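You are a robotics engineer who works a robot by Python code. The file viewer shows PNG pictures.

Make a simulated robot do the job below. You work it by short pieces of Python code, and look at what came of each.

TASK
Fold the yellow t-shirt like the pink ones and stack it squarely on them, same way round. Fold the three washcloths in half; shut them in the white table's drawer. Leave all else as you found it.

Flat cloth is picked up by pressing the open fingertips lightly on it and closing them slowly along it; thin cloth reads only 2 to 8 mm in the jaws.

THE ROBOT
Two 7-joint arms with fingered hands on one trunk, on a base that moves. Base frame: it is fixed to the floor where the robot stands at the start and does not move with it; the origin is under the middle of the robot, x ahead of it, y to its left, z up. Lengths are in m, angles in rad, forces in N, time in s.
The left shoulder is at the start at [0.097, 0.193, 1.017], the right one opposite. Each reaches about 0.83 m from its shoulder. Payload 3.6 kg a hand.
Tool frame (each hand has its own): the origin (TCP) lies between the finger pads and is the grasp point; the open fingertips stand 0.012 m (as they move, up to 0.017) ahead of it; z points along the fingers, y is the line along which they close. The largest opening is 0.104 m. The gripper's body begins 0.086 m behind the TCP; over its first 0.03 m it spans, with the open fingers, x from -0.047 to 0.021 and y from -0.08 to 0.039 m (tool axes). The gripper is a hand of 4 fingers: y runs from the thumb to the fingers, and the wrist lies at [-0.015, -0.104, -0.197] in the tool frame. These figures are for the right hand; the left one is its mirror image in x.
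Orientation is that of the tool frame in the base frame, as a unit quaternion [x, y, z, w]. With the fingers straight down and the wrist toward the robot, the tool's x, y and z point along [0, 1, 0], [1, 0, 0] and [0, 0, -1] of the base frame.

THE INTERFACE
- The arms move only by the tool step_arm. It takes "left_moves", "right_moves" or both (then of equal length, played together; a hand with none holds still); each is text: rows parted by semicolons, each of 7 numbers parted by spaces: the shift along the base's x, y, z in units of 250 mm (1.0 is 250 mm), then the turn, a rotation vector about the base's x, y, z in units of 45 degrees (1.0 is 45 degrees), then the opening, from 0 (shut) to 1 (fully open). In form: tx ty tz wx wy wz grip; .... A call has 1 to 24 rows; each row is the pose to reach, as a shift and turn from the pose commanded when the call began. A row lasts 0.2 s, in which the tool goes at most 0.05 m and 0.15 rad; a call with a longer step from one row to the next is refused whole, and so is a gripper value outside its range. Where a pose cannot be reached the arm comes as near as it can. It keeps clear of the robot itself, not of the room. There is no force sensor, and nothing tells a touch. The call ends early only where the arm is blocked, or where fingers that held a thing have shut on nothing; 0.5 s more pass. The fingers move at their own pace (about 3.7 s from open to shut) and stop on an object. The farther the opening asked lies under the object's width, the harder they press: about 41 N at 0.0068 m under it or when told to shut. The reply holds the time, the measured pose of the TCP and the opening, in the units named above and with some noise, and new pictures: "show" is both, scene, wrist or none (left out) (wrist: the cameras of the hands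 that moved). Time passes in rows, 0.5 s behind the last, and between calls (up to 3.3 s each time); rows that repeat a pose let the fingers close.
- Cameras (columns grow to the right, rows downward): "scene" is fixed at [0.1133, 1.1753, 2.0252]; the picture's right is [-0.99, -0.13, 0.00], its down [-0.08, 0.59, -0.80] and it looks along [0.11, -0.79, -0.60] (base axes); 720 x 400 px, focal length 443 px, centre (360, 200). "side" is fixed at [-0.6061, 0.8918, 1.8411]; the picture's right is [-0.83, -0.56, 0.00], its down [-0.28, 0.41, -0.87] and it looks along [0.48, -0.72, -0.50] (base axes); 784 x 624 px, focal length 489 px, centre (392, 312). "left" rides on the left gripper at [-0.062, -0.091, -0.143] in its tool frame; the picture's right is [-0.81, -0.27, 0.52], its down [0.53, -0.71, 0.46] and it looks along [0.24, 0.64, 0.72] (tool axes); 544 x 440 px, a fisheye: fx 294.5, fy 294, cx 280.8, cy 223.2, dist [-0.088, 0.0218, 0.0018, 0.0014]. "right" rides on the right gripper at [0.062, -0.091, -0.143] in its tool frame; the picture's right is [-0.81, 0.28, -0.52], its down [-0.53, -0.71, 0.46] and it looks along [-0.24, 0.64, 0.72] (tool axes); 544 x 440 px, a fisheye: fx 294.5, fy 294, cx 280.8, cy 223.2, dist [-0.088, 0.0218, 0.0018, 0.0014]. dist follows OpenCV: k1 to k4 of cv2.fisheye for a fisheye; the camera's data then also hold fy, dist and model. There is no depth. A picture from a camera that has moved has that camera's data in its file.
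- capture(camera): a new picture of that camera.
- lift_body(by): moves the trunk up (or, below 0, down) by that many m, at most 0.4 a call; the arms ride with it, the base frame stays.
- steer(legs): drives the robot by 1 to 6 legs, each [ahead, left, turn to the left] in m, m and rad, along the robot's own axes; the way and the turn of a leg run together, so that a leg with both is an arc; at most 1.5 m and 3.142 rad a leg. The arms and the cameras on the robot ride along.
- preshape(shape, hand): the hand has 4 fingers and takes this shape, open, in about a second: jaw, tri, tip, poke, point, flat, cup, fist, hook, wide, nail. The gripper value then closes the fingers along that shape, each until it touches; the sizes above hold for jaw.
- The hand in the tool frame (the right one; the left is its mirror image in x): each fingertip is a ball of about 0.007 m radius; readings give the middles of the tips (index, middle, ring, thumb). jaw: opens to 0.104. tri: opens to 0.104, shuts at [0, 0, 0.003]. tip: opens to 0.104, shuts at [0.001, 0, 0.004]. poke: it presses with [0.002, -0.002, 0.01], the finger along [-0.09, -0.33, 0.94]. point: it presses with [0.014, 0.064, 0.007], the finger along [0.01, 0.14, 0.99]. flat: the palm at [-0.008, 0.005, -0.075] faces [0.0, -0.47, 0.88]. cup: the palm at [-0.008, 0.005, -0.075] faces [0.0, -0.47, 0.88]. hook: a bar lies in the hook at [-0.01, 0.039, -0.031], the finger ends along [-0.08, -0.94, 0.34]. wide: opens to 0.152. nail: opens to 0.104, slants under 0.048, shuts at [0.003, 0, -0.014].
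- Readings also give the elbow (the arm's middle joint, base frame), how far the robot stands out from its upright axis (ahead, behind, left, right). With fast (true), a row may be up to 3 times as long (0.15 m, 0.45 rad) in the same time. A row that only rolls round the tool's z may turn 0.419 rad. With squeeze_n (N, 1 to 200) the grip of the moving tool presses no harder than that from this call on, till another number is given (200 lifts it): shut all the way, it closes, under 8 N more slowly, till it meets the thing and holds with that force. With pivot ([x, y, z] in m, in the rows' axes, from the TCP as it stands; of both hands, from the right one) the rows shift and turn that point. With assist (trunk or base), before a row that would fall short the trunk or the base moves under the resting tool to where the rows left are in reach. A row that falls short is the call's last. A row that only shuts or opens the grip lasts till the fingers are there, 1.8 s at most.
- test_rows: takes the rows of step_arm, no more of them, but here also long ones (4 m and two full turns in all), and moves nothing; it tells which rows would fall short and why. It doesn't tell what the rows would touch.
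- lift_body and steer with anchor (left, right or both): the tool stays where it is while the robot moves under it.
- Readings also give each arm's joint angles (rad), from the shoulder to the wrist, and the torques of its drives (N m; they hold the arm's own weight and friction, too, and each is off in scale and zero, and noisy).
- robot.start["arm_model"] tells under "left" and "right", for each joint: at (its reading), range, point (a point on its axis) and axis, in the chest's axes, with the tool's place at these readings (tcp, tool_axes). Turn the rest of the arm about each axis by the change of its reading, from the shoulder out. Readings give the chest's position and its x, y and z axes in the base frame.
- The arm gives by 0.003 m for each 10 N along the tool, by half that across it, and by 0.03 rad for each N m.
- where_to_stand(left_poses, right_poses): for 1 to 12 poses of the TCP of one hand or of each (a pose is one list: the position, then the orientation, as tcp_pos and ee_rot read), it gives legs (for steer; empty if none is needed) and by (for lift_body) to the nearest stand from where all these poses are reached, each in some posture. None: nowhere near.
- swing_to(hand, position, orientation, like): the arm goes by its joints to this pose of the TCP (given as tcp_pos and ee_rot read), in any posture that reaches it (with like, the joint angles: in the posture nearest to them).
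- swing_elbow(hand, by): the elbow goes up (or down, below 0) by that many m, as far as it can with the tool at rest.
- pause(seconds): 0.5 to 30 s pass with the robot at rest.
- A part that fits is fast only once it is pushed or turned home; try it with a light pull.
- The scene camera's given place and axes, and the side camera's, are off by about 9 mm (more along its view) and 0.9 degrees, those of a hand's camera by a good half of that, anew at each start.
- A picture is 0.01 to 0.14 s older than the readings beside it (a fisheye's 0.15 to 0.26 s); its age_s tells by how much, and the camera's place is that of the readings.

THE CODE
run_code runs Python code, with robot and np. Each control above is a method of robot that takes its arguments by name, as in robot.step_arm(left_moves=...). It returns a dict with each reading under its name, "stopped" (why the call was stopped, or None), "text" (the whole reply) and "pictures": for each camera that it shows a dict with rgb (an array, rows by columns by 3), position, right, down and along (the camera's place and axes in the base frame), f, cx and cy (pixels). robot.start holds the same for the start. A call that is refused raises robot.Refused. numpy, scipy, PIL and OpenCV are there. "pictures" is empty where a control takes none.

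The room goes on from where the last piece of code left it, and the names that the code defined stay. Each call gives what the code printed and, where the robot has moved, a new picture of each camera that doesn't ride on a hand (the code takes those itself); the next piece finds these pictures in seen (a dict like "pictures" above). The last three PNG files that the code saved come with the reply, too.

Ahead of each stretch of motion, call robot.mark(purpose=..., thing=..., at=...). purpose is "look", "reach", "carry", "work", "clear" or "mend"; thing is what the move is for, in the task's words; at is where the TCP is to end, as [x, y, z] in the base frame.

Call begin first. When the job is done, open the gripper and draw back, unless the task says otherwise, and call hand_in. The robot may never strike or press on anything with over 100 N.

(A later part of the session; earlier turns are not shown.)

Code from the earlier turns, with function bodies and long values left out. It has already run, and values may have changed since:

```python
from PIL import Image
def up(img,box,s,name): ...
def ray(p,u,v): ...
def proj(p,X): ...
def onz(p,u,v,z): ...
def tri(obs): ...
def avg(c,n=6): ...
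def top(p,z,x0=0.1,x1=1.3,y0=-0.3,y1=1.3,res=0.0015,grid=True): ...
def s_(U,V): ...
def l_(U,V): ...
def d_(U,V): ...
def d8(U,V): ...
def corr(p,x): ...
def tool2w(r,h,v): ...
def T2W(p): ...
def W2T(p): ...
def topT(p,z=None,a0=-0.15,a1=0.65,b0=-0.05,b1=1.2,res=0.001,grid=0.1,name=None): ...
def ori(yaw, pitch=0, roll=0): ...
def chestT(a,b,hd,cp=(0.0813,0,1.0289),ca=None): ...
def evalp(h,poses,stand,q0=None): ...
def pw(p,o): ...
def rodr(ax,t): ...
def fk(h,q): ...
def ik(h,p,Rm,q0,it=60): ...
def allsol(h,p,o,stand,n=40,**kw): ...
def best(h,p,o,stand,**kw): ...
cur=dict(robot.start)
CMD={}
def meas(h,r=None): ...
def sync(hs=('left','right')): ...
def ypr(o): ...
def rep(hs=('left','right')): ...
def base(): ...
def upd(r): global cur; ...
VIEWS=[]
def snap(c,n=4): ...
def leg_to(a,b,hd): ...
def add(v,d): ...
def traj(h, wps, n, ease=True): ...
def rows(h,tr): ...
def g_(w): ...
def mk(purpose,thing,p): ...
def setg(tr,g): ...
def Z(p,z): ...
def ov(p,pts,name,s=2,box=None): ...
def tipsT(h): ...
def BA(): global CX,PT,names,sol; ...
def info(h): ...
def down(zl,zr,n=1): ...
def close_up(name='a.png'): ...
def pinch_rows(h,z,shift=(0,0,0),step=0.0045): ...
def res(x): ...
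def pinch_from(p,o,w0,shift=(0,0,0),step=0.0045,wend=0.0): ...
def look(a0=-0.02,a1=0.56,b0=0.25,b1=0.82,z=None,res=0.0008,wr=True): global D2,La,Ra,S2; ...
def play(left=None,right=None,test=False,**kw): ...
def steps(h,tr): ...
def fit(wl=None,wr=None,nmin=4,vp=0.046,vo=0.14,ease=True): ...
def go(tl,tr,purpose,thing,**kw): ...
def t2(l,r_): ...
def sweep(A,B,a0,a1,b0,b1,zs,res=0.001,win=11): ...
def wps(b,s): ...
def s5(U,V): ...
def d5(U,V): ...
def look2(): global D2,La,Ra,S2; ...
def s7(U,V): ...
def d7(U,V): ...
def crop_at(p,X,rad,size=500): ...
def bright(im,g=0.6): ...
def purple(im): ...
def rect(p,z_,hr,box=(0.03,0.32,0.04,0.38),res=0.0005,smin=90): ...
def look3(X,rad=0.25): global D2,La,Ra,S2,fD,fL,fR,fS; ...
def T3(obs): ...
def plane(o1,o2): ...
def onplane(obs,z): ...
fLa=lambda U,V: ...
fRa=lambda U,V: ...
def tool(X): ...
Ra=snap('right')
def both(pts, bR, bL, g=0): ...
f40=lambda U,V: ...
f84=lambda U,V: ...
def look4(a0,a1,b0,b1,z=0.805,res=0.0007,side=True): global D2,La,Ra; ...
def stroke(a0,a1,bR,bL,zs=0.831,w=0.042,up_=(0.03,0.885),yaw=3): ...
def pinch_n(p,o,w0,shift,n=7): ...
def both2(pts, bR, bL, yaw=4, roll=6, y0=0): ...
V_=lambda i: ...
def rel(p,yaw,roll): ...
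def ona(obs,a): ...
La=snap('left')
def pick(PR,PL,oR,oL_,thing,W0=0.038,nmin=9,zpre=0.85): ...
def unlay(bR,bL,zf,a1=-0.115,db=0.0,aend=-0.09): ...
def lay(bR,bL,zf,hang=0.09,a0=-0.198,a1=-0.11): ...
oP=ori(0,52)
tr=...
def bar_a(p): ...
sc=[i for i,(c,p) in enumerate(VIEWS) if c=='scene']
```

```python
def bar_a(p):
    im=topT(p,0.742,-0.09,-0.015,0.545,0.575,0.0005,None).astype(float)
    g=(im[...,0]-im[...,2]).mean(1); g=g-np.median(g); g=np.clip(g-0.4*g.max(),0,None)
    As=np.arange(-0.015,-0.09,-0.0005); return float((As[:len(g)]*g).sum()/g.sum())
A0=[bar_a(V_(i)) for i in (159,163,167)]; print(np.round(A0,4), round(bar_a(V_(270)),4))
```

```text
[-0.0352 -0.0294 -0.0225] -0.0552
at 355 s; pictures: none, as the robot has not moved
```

```python
ids=[159,163,167,208,270]+[i for i in sc if i<150][-4:]
ims=[topT(V_(i),0.742,-0.09,0.02,0.45,0.62,0.0005,0.01) for i in ids]
while len(ims)<10: ims.append(np.zeros_like(ims[0]))
Image.fromarray(np.vstack([np.hstack(ims[:5]),np.hstack(ims[5:10])])).save('a.png'); print(ids,[round(bar_a(V_(i)),4) for i in ids])
```

```text
[159, 163, 167, 208, 270, 135, 139, 143, 149] [-0.0352, -0.0294, -0.0225, -0.0473, -0.0552, -0.0742, -0.0744, -0.0637, -0.0651]
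at 355 s; pictures: a.png
```

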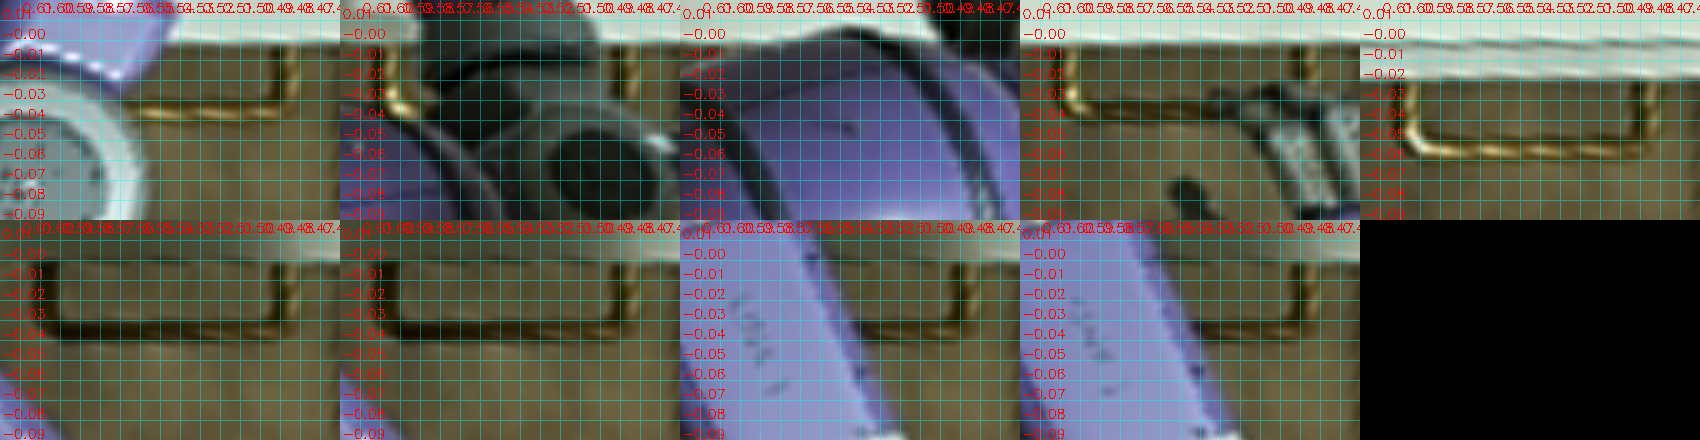

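```python
_,tr=fit(None,[(1,[-0.002,0.42,0.746],oP,0)],nmin=6)
r=go(None,tr,'work','drawer of the white table',squeeze_n=10)
print(np.round(tipsT('right'),4),cur['right_joint torques'])
S2=snap('scene')
Image.fromarray(np.hstack([topT(p,0.742,-0.09,0.02,0.45,0.62,0.00025,0.01) for p in (V_(159),S2)])).save('a.png'); print(bar_a(S2))
```

```text
t 356.7 stopped None
left [-0.3012  0.6658  0.8859] ypr [-4.   0.1 -4.8] err [-2.4 -0.2  1. ] w 0.0371 el [-0.44  0.99  1.06] q [ 2.37  0.5  -1.52  2.04  1.11 -1.48  1.51]
right [-0.0097  0.4193  0.7477] ypr [-0.  52.2  0. ] err [-7.7 -0.7  1.7] w 0.0 el [-0.49  0.32  0.87] q [ 1.62  0.61 -1.24  1.03 -0.94 -0.46  2.17]
[[-0.0094  0.425   0.7459]
 [-0.0121  0.4097  0.7443]
 [-0.0078  0.3922  0.7492]
 [-0.0122  0.4193  0.7378]] [12.69, 2.34, 5.82, 1.64, -0.06, -0.38, 0.1]
-0.036916205694211425
at 357 s; pictures: scene, side, a.png
```

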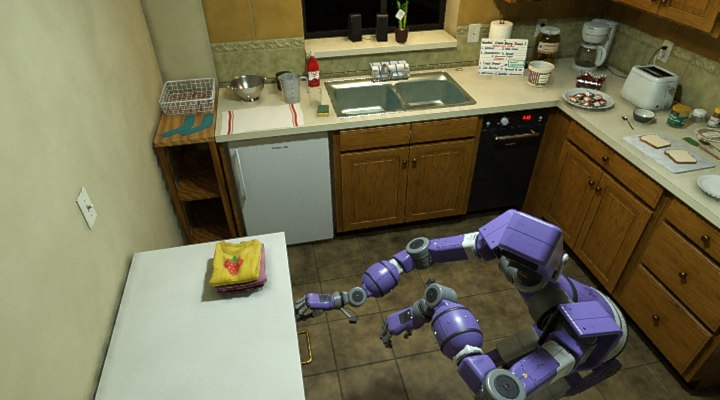

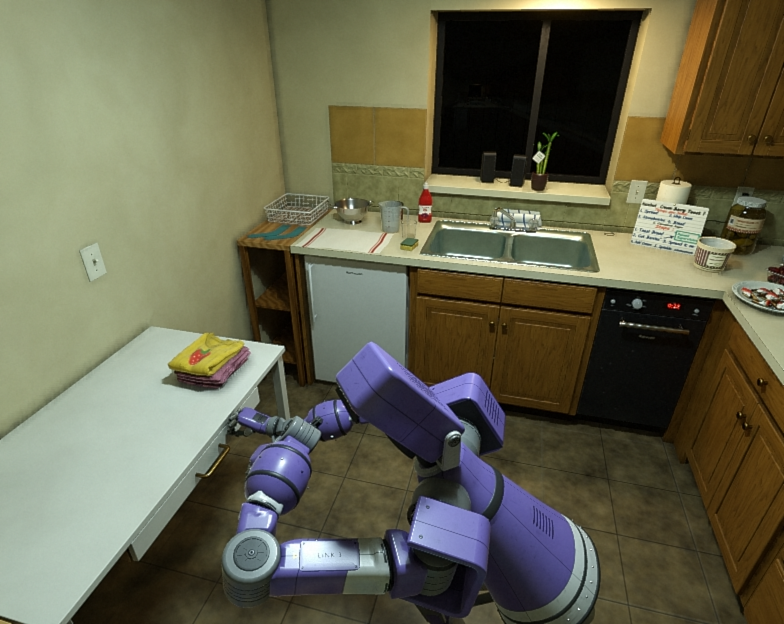

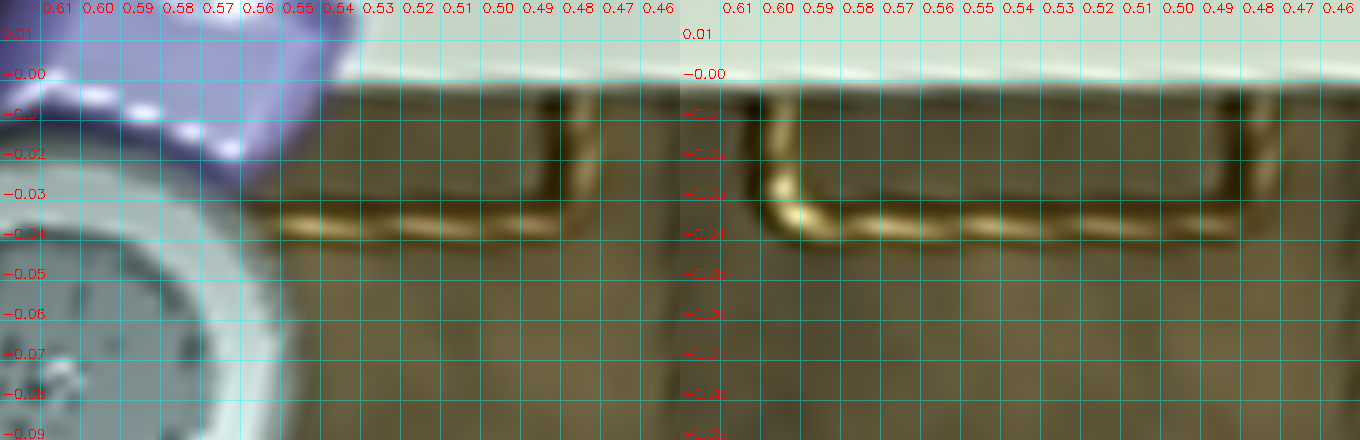

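```python
_,tr=fit(None,[(0.3,[-0.07,0.42,0.755],ori(0,48),g_(0.015)),(1,[-0.24,0.43,0.885],ori(3,8),g_(0.09))],nmin=16)
tl=traj('left',[(1,CMD['left'][0],CMD['left'][1],g_(0.09))],len(tr))
r=go(tl,tr,'clear','drawer of the white table')
S2=snap('scene');D2=snap('side');Ra=snap('right');La=snap('left'); print(bar_a(S2))
i1,_=crop_at(S2,[0.18,0.21,0.86],0.2,600);i2,_=crop_at(D2,[0.18,0.21,0.86],0.2,600)
Image.fromarray(np.hstack([i1,i2])).save('a.png')
Image.fromarray(np.hstack([topT(S2,z,0.0,0.36,0.0,0.42,0.0006,0.05) for z in (0.855,0.885)])).save('b.png')
Image.fromarray(np.hstack([bright(La['rgb'],0.8),bright(Ra['rgb'],0.8)])).resize((1632,660)).save('c.png')
```

```text
t 360.3 stopped None
left [-0.2991  0.6659  0.8846] ypr [-4.  -0.1 -4.8] err [-0.3 -0.1 -0.3] w 0.0911 el [-0.44  0.99  1.06] q [ 2.37  0.5  -1.52  2.04  1.11 -1.48  1.51]
right [-0.2405  0.4293  0.8853] ypr [ 3.   7.9 -0.1] err [-0.5 -0.7  0.3] w 0.092 el [-0.57  0.21  1.03] q [ 2.31  1.17 -1.5   2.05  1.06 -1.17  0.92]
-0.03690182584361283
at 360 s; pictures: scene, side, a.png, b.png, c.png
```

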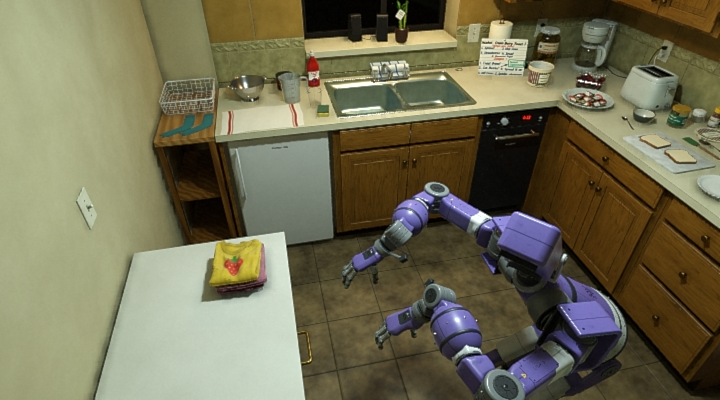

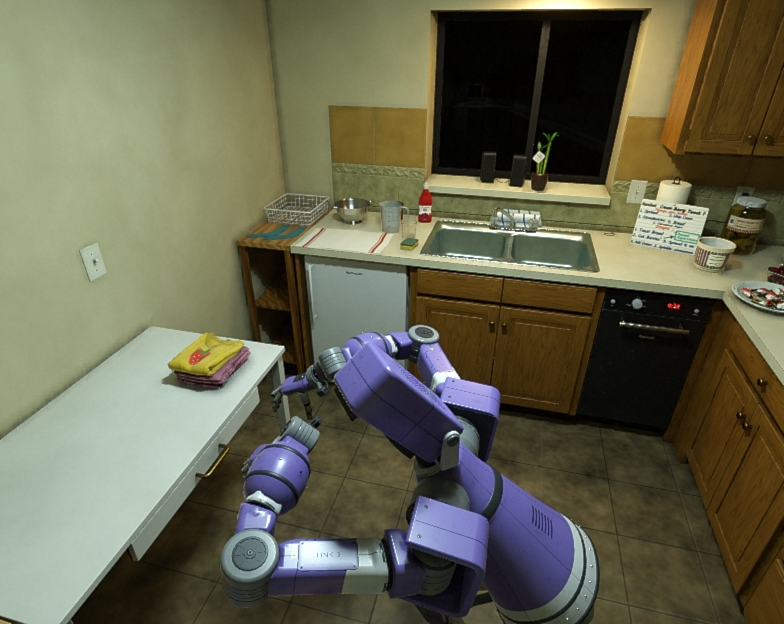

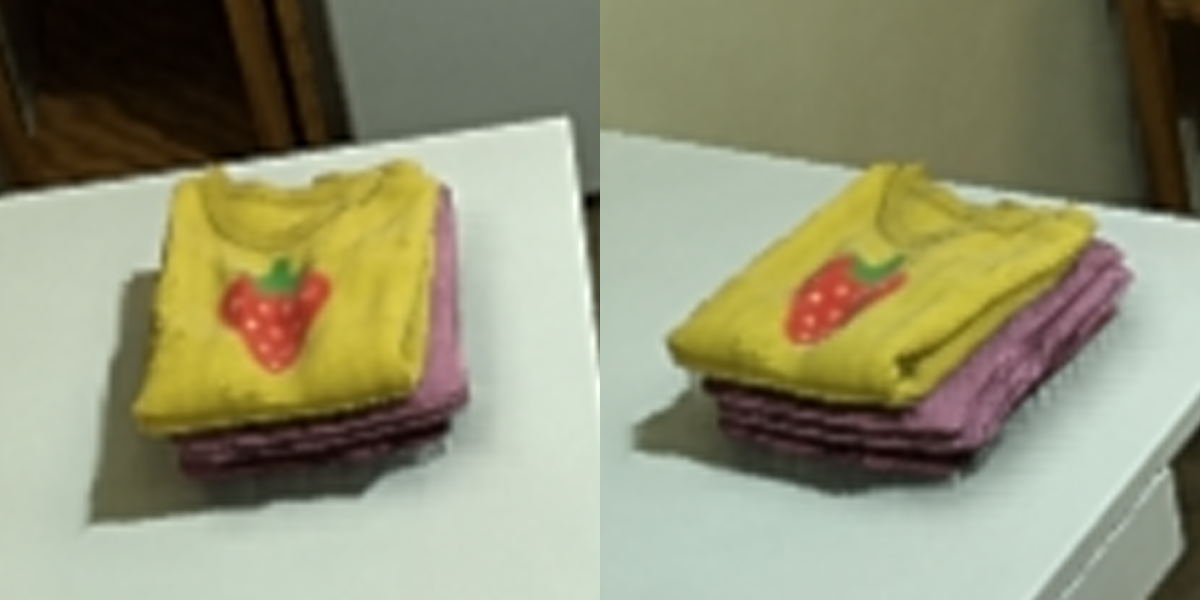

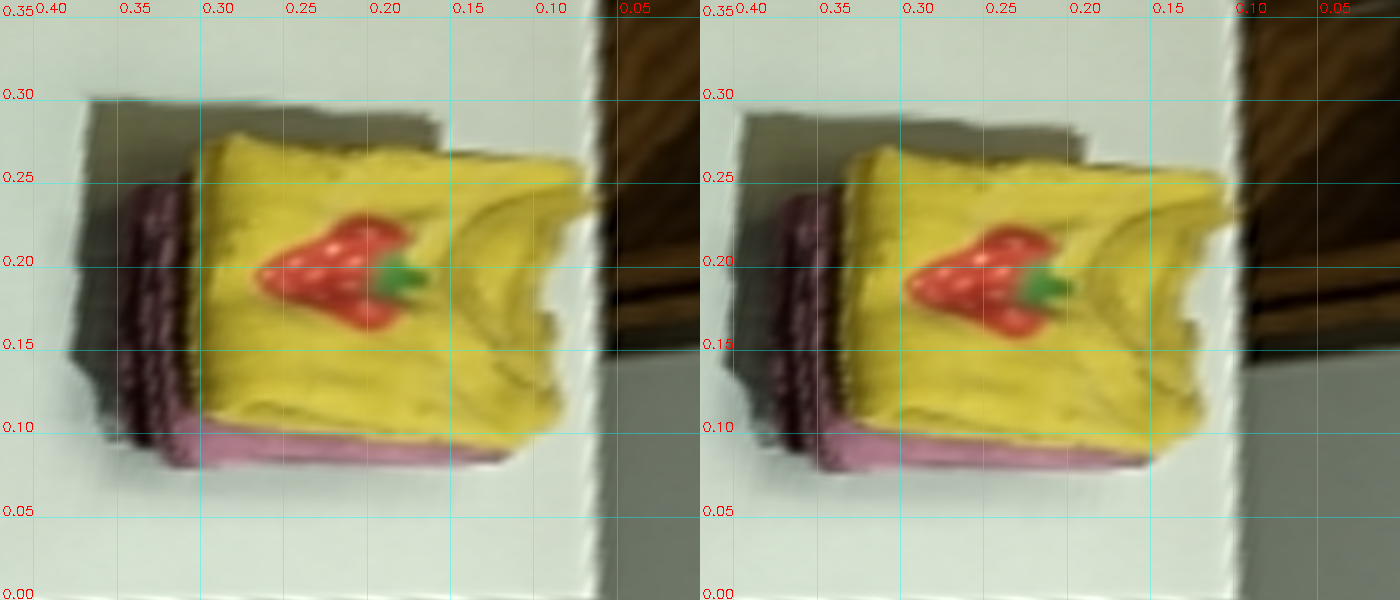

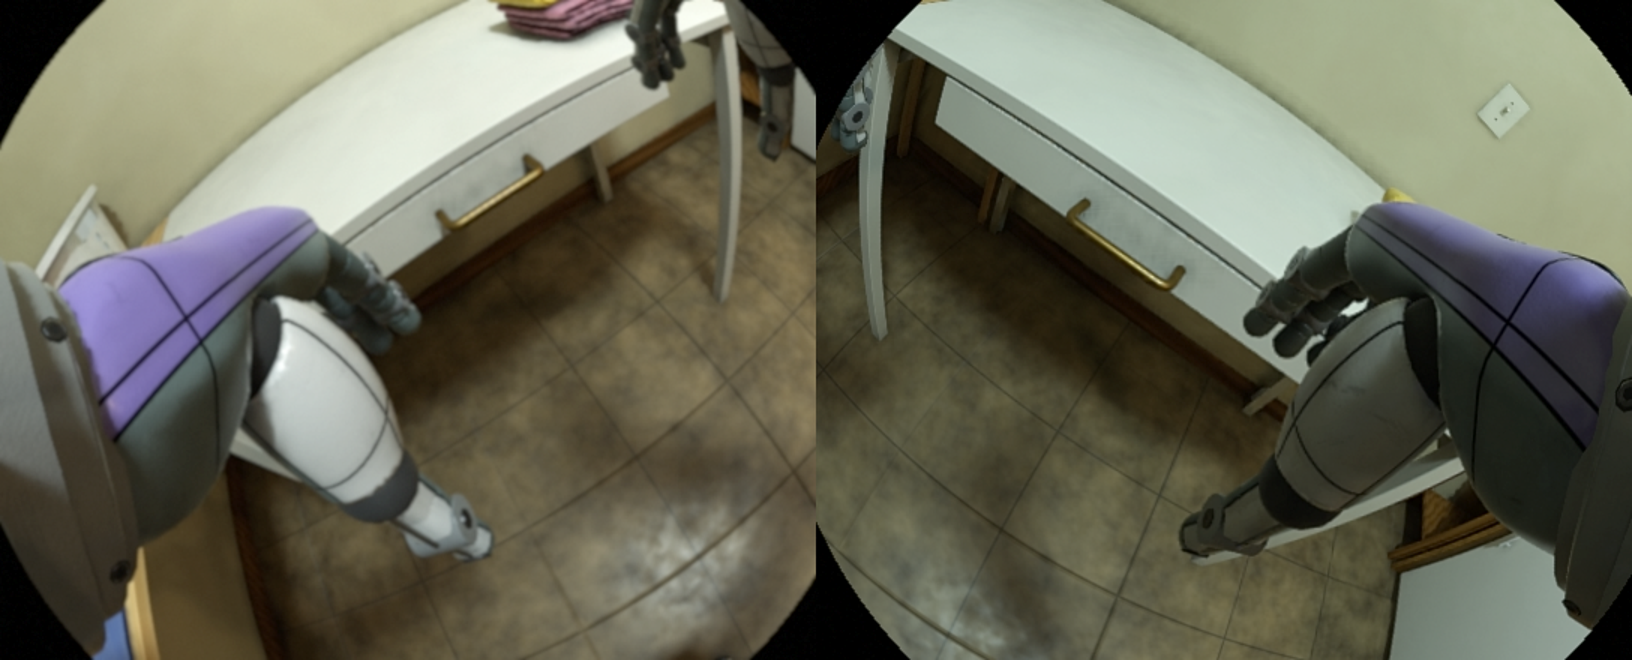

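Request:
hand_in()

```text
Handed in.
```

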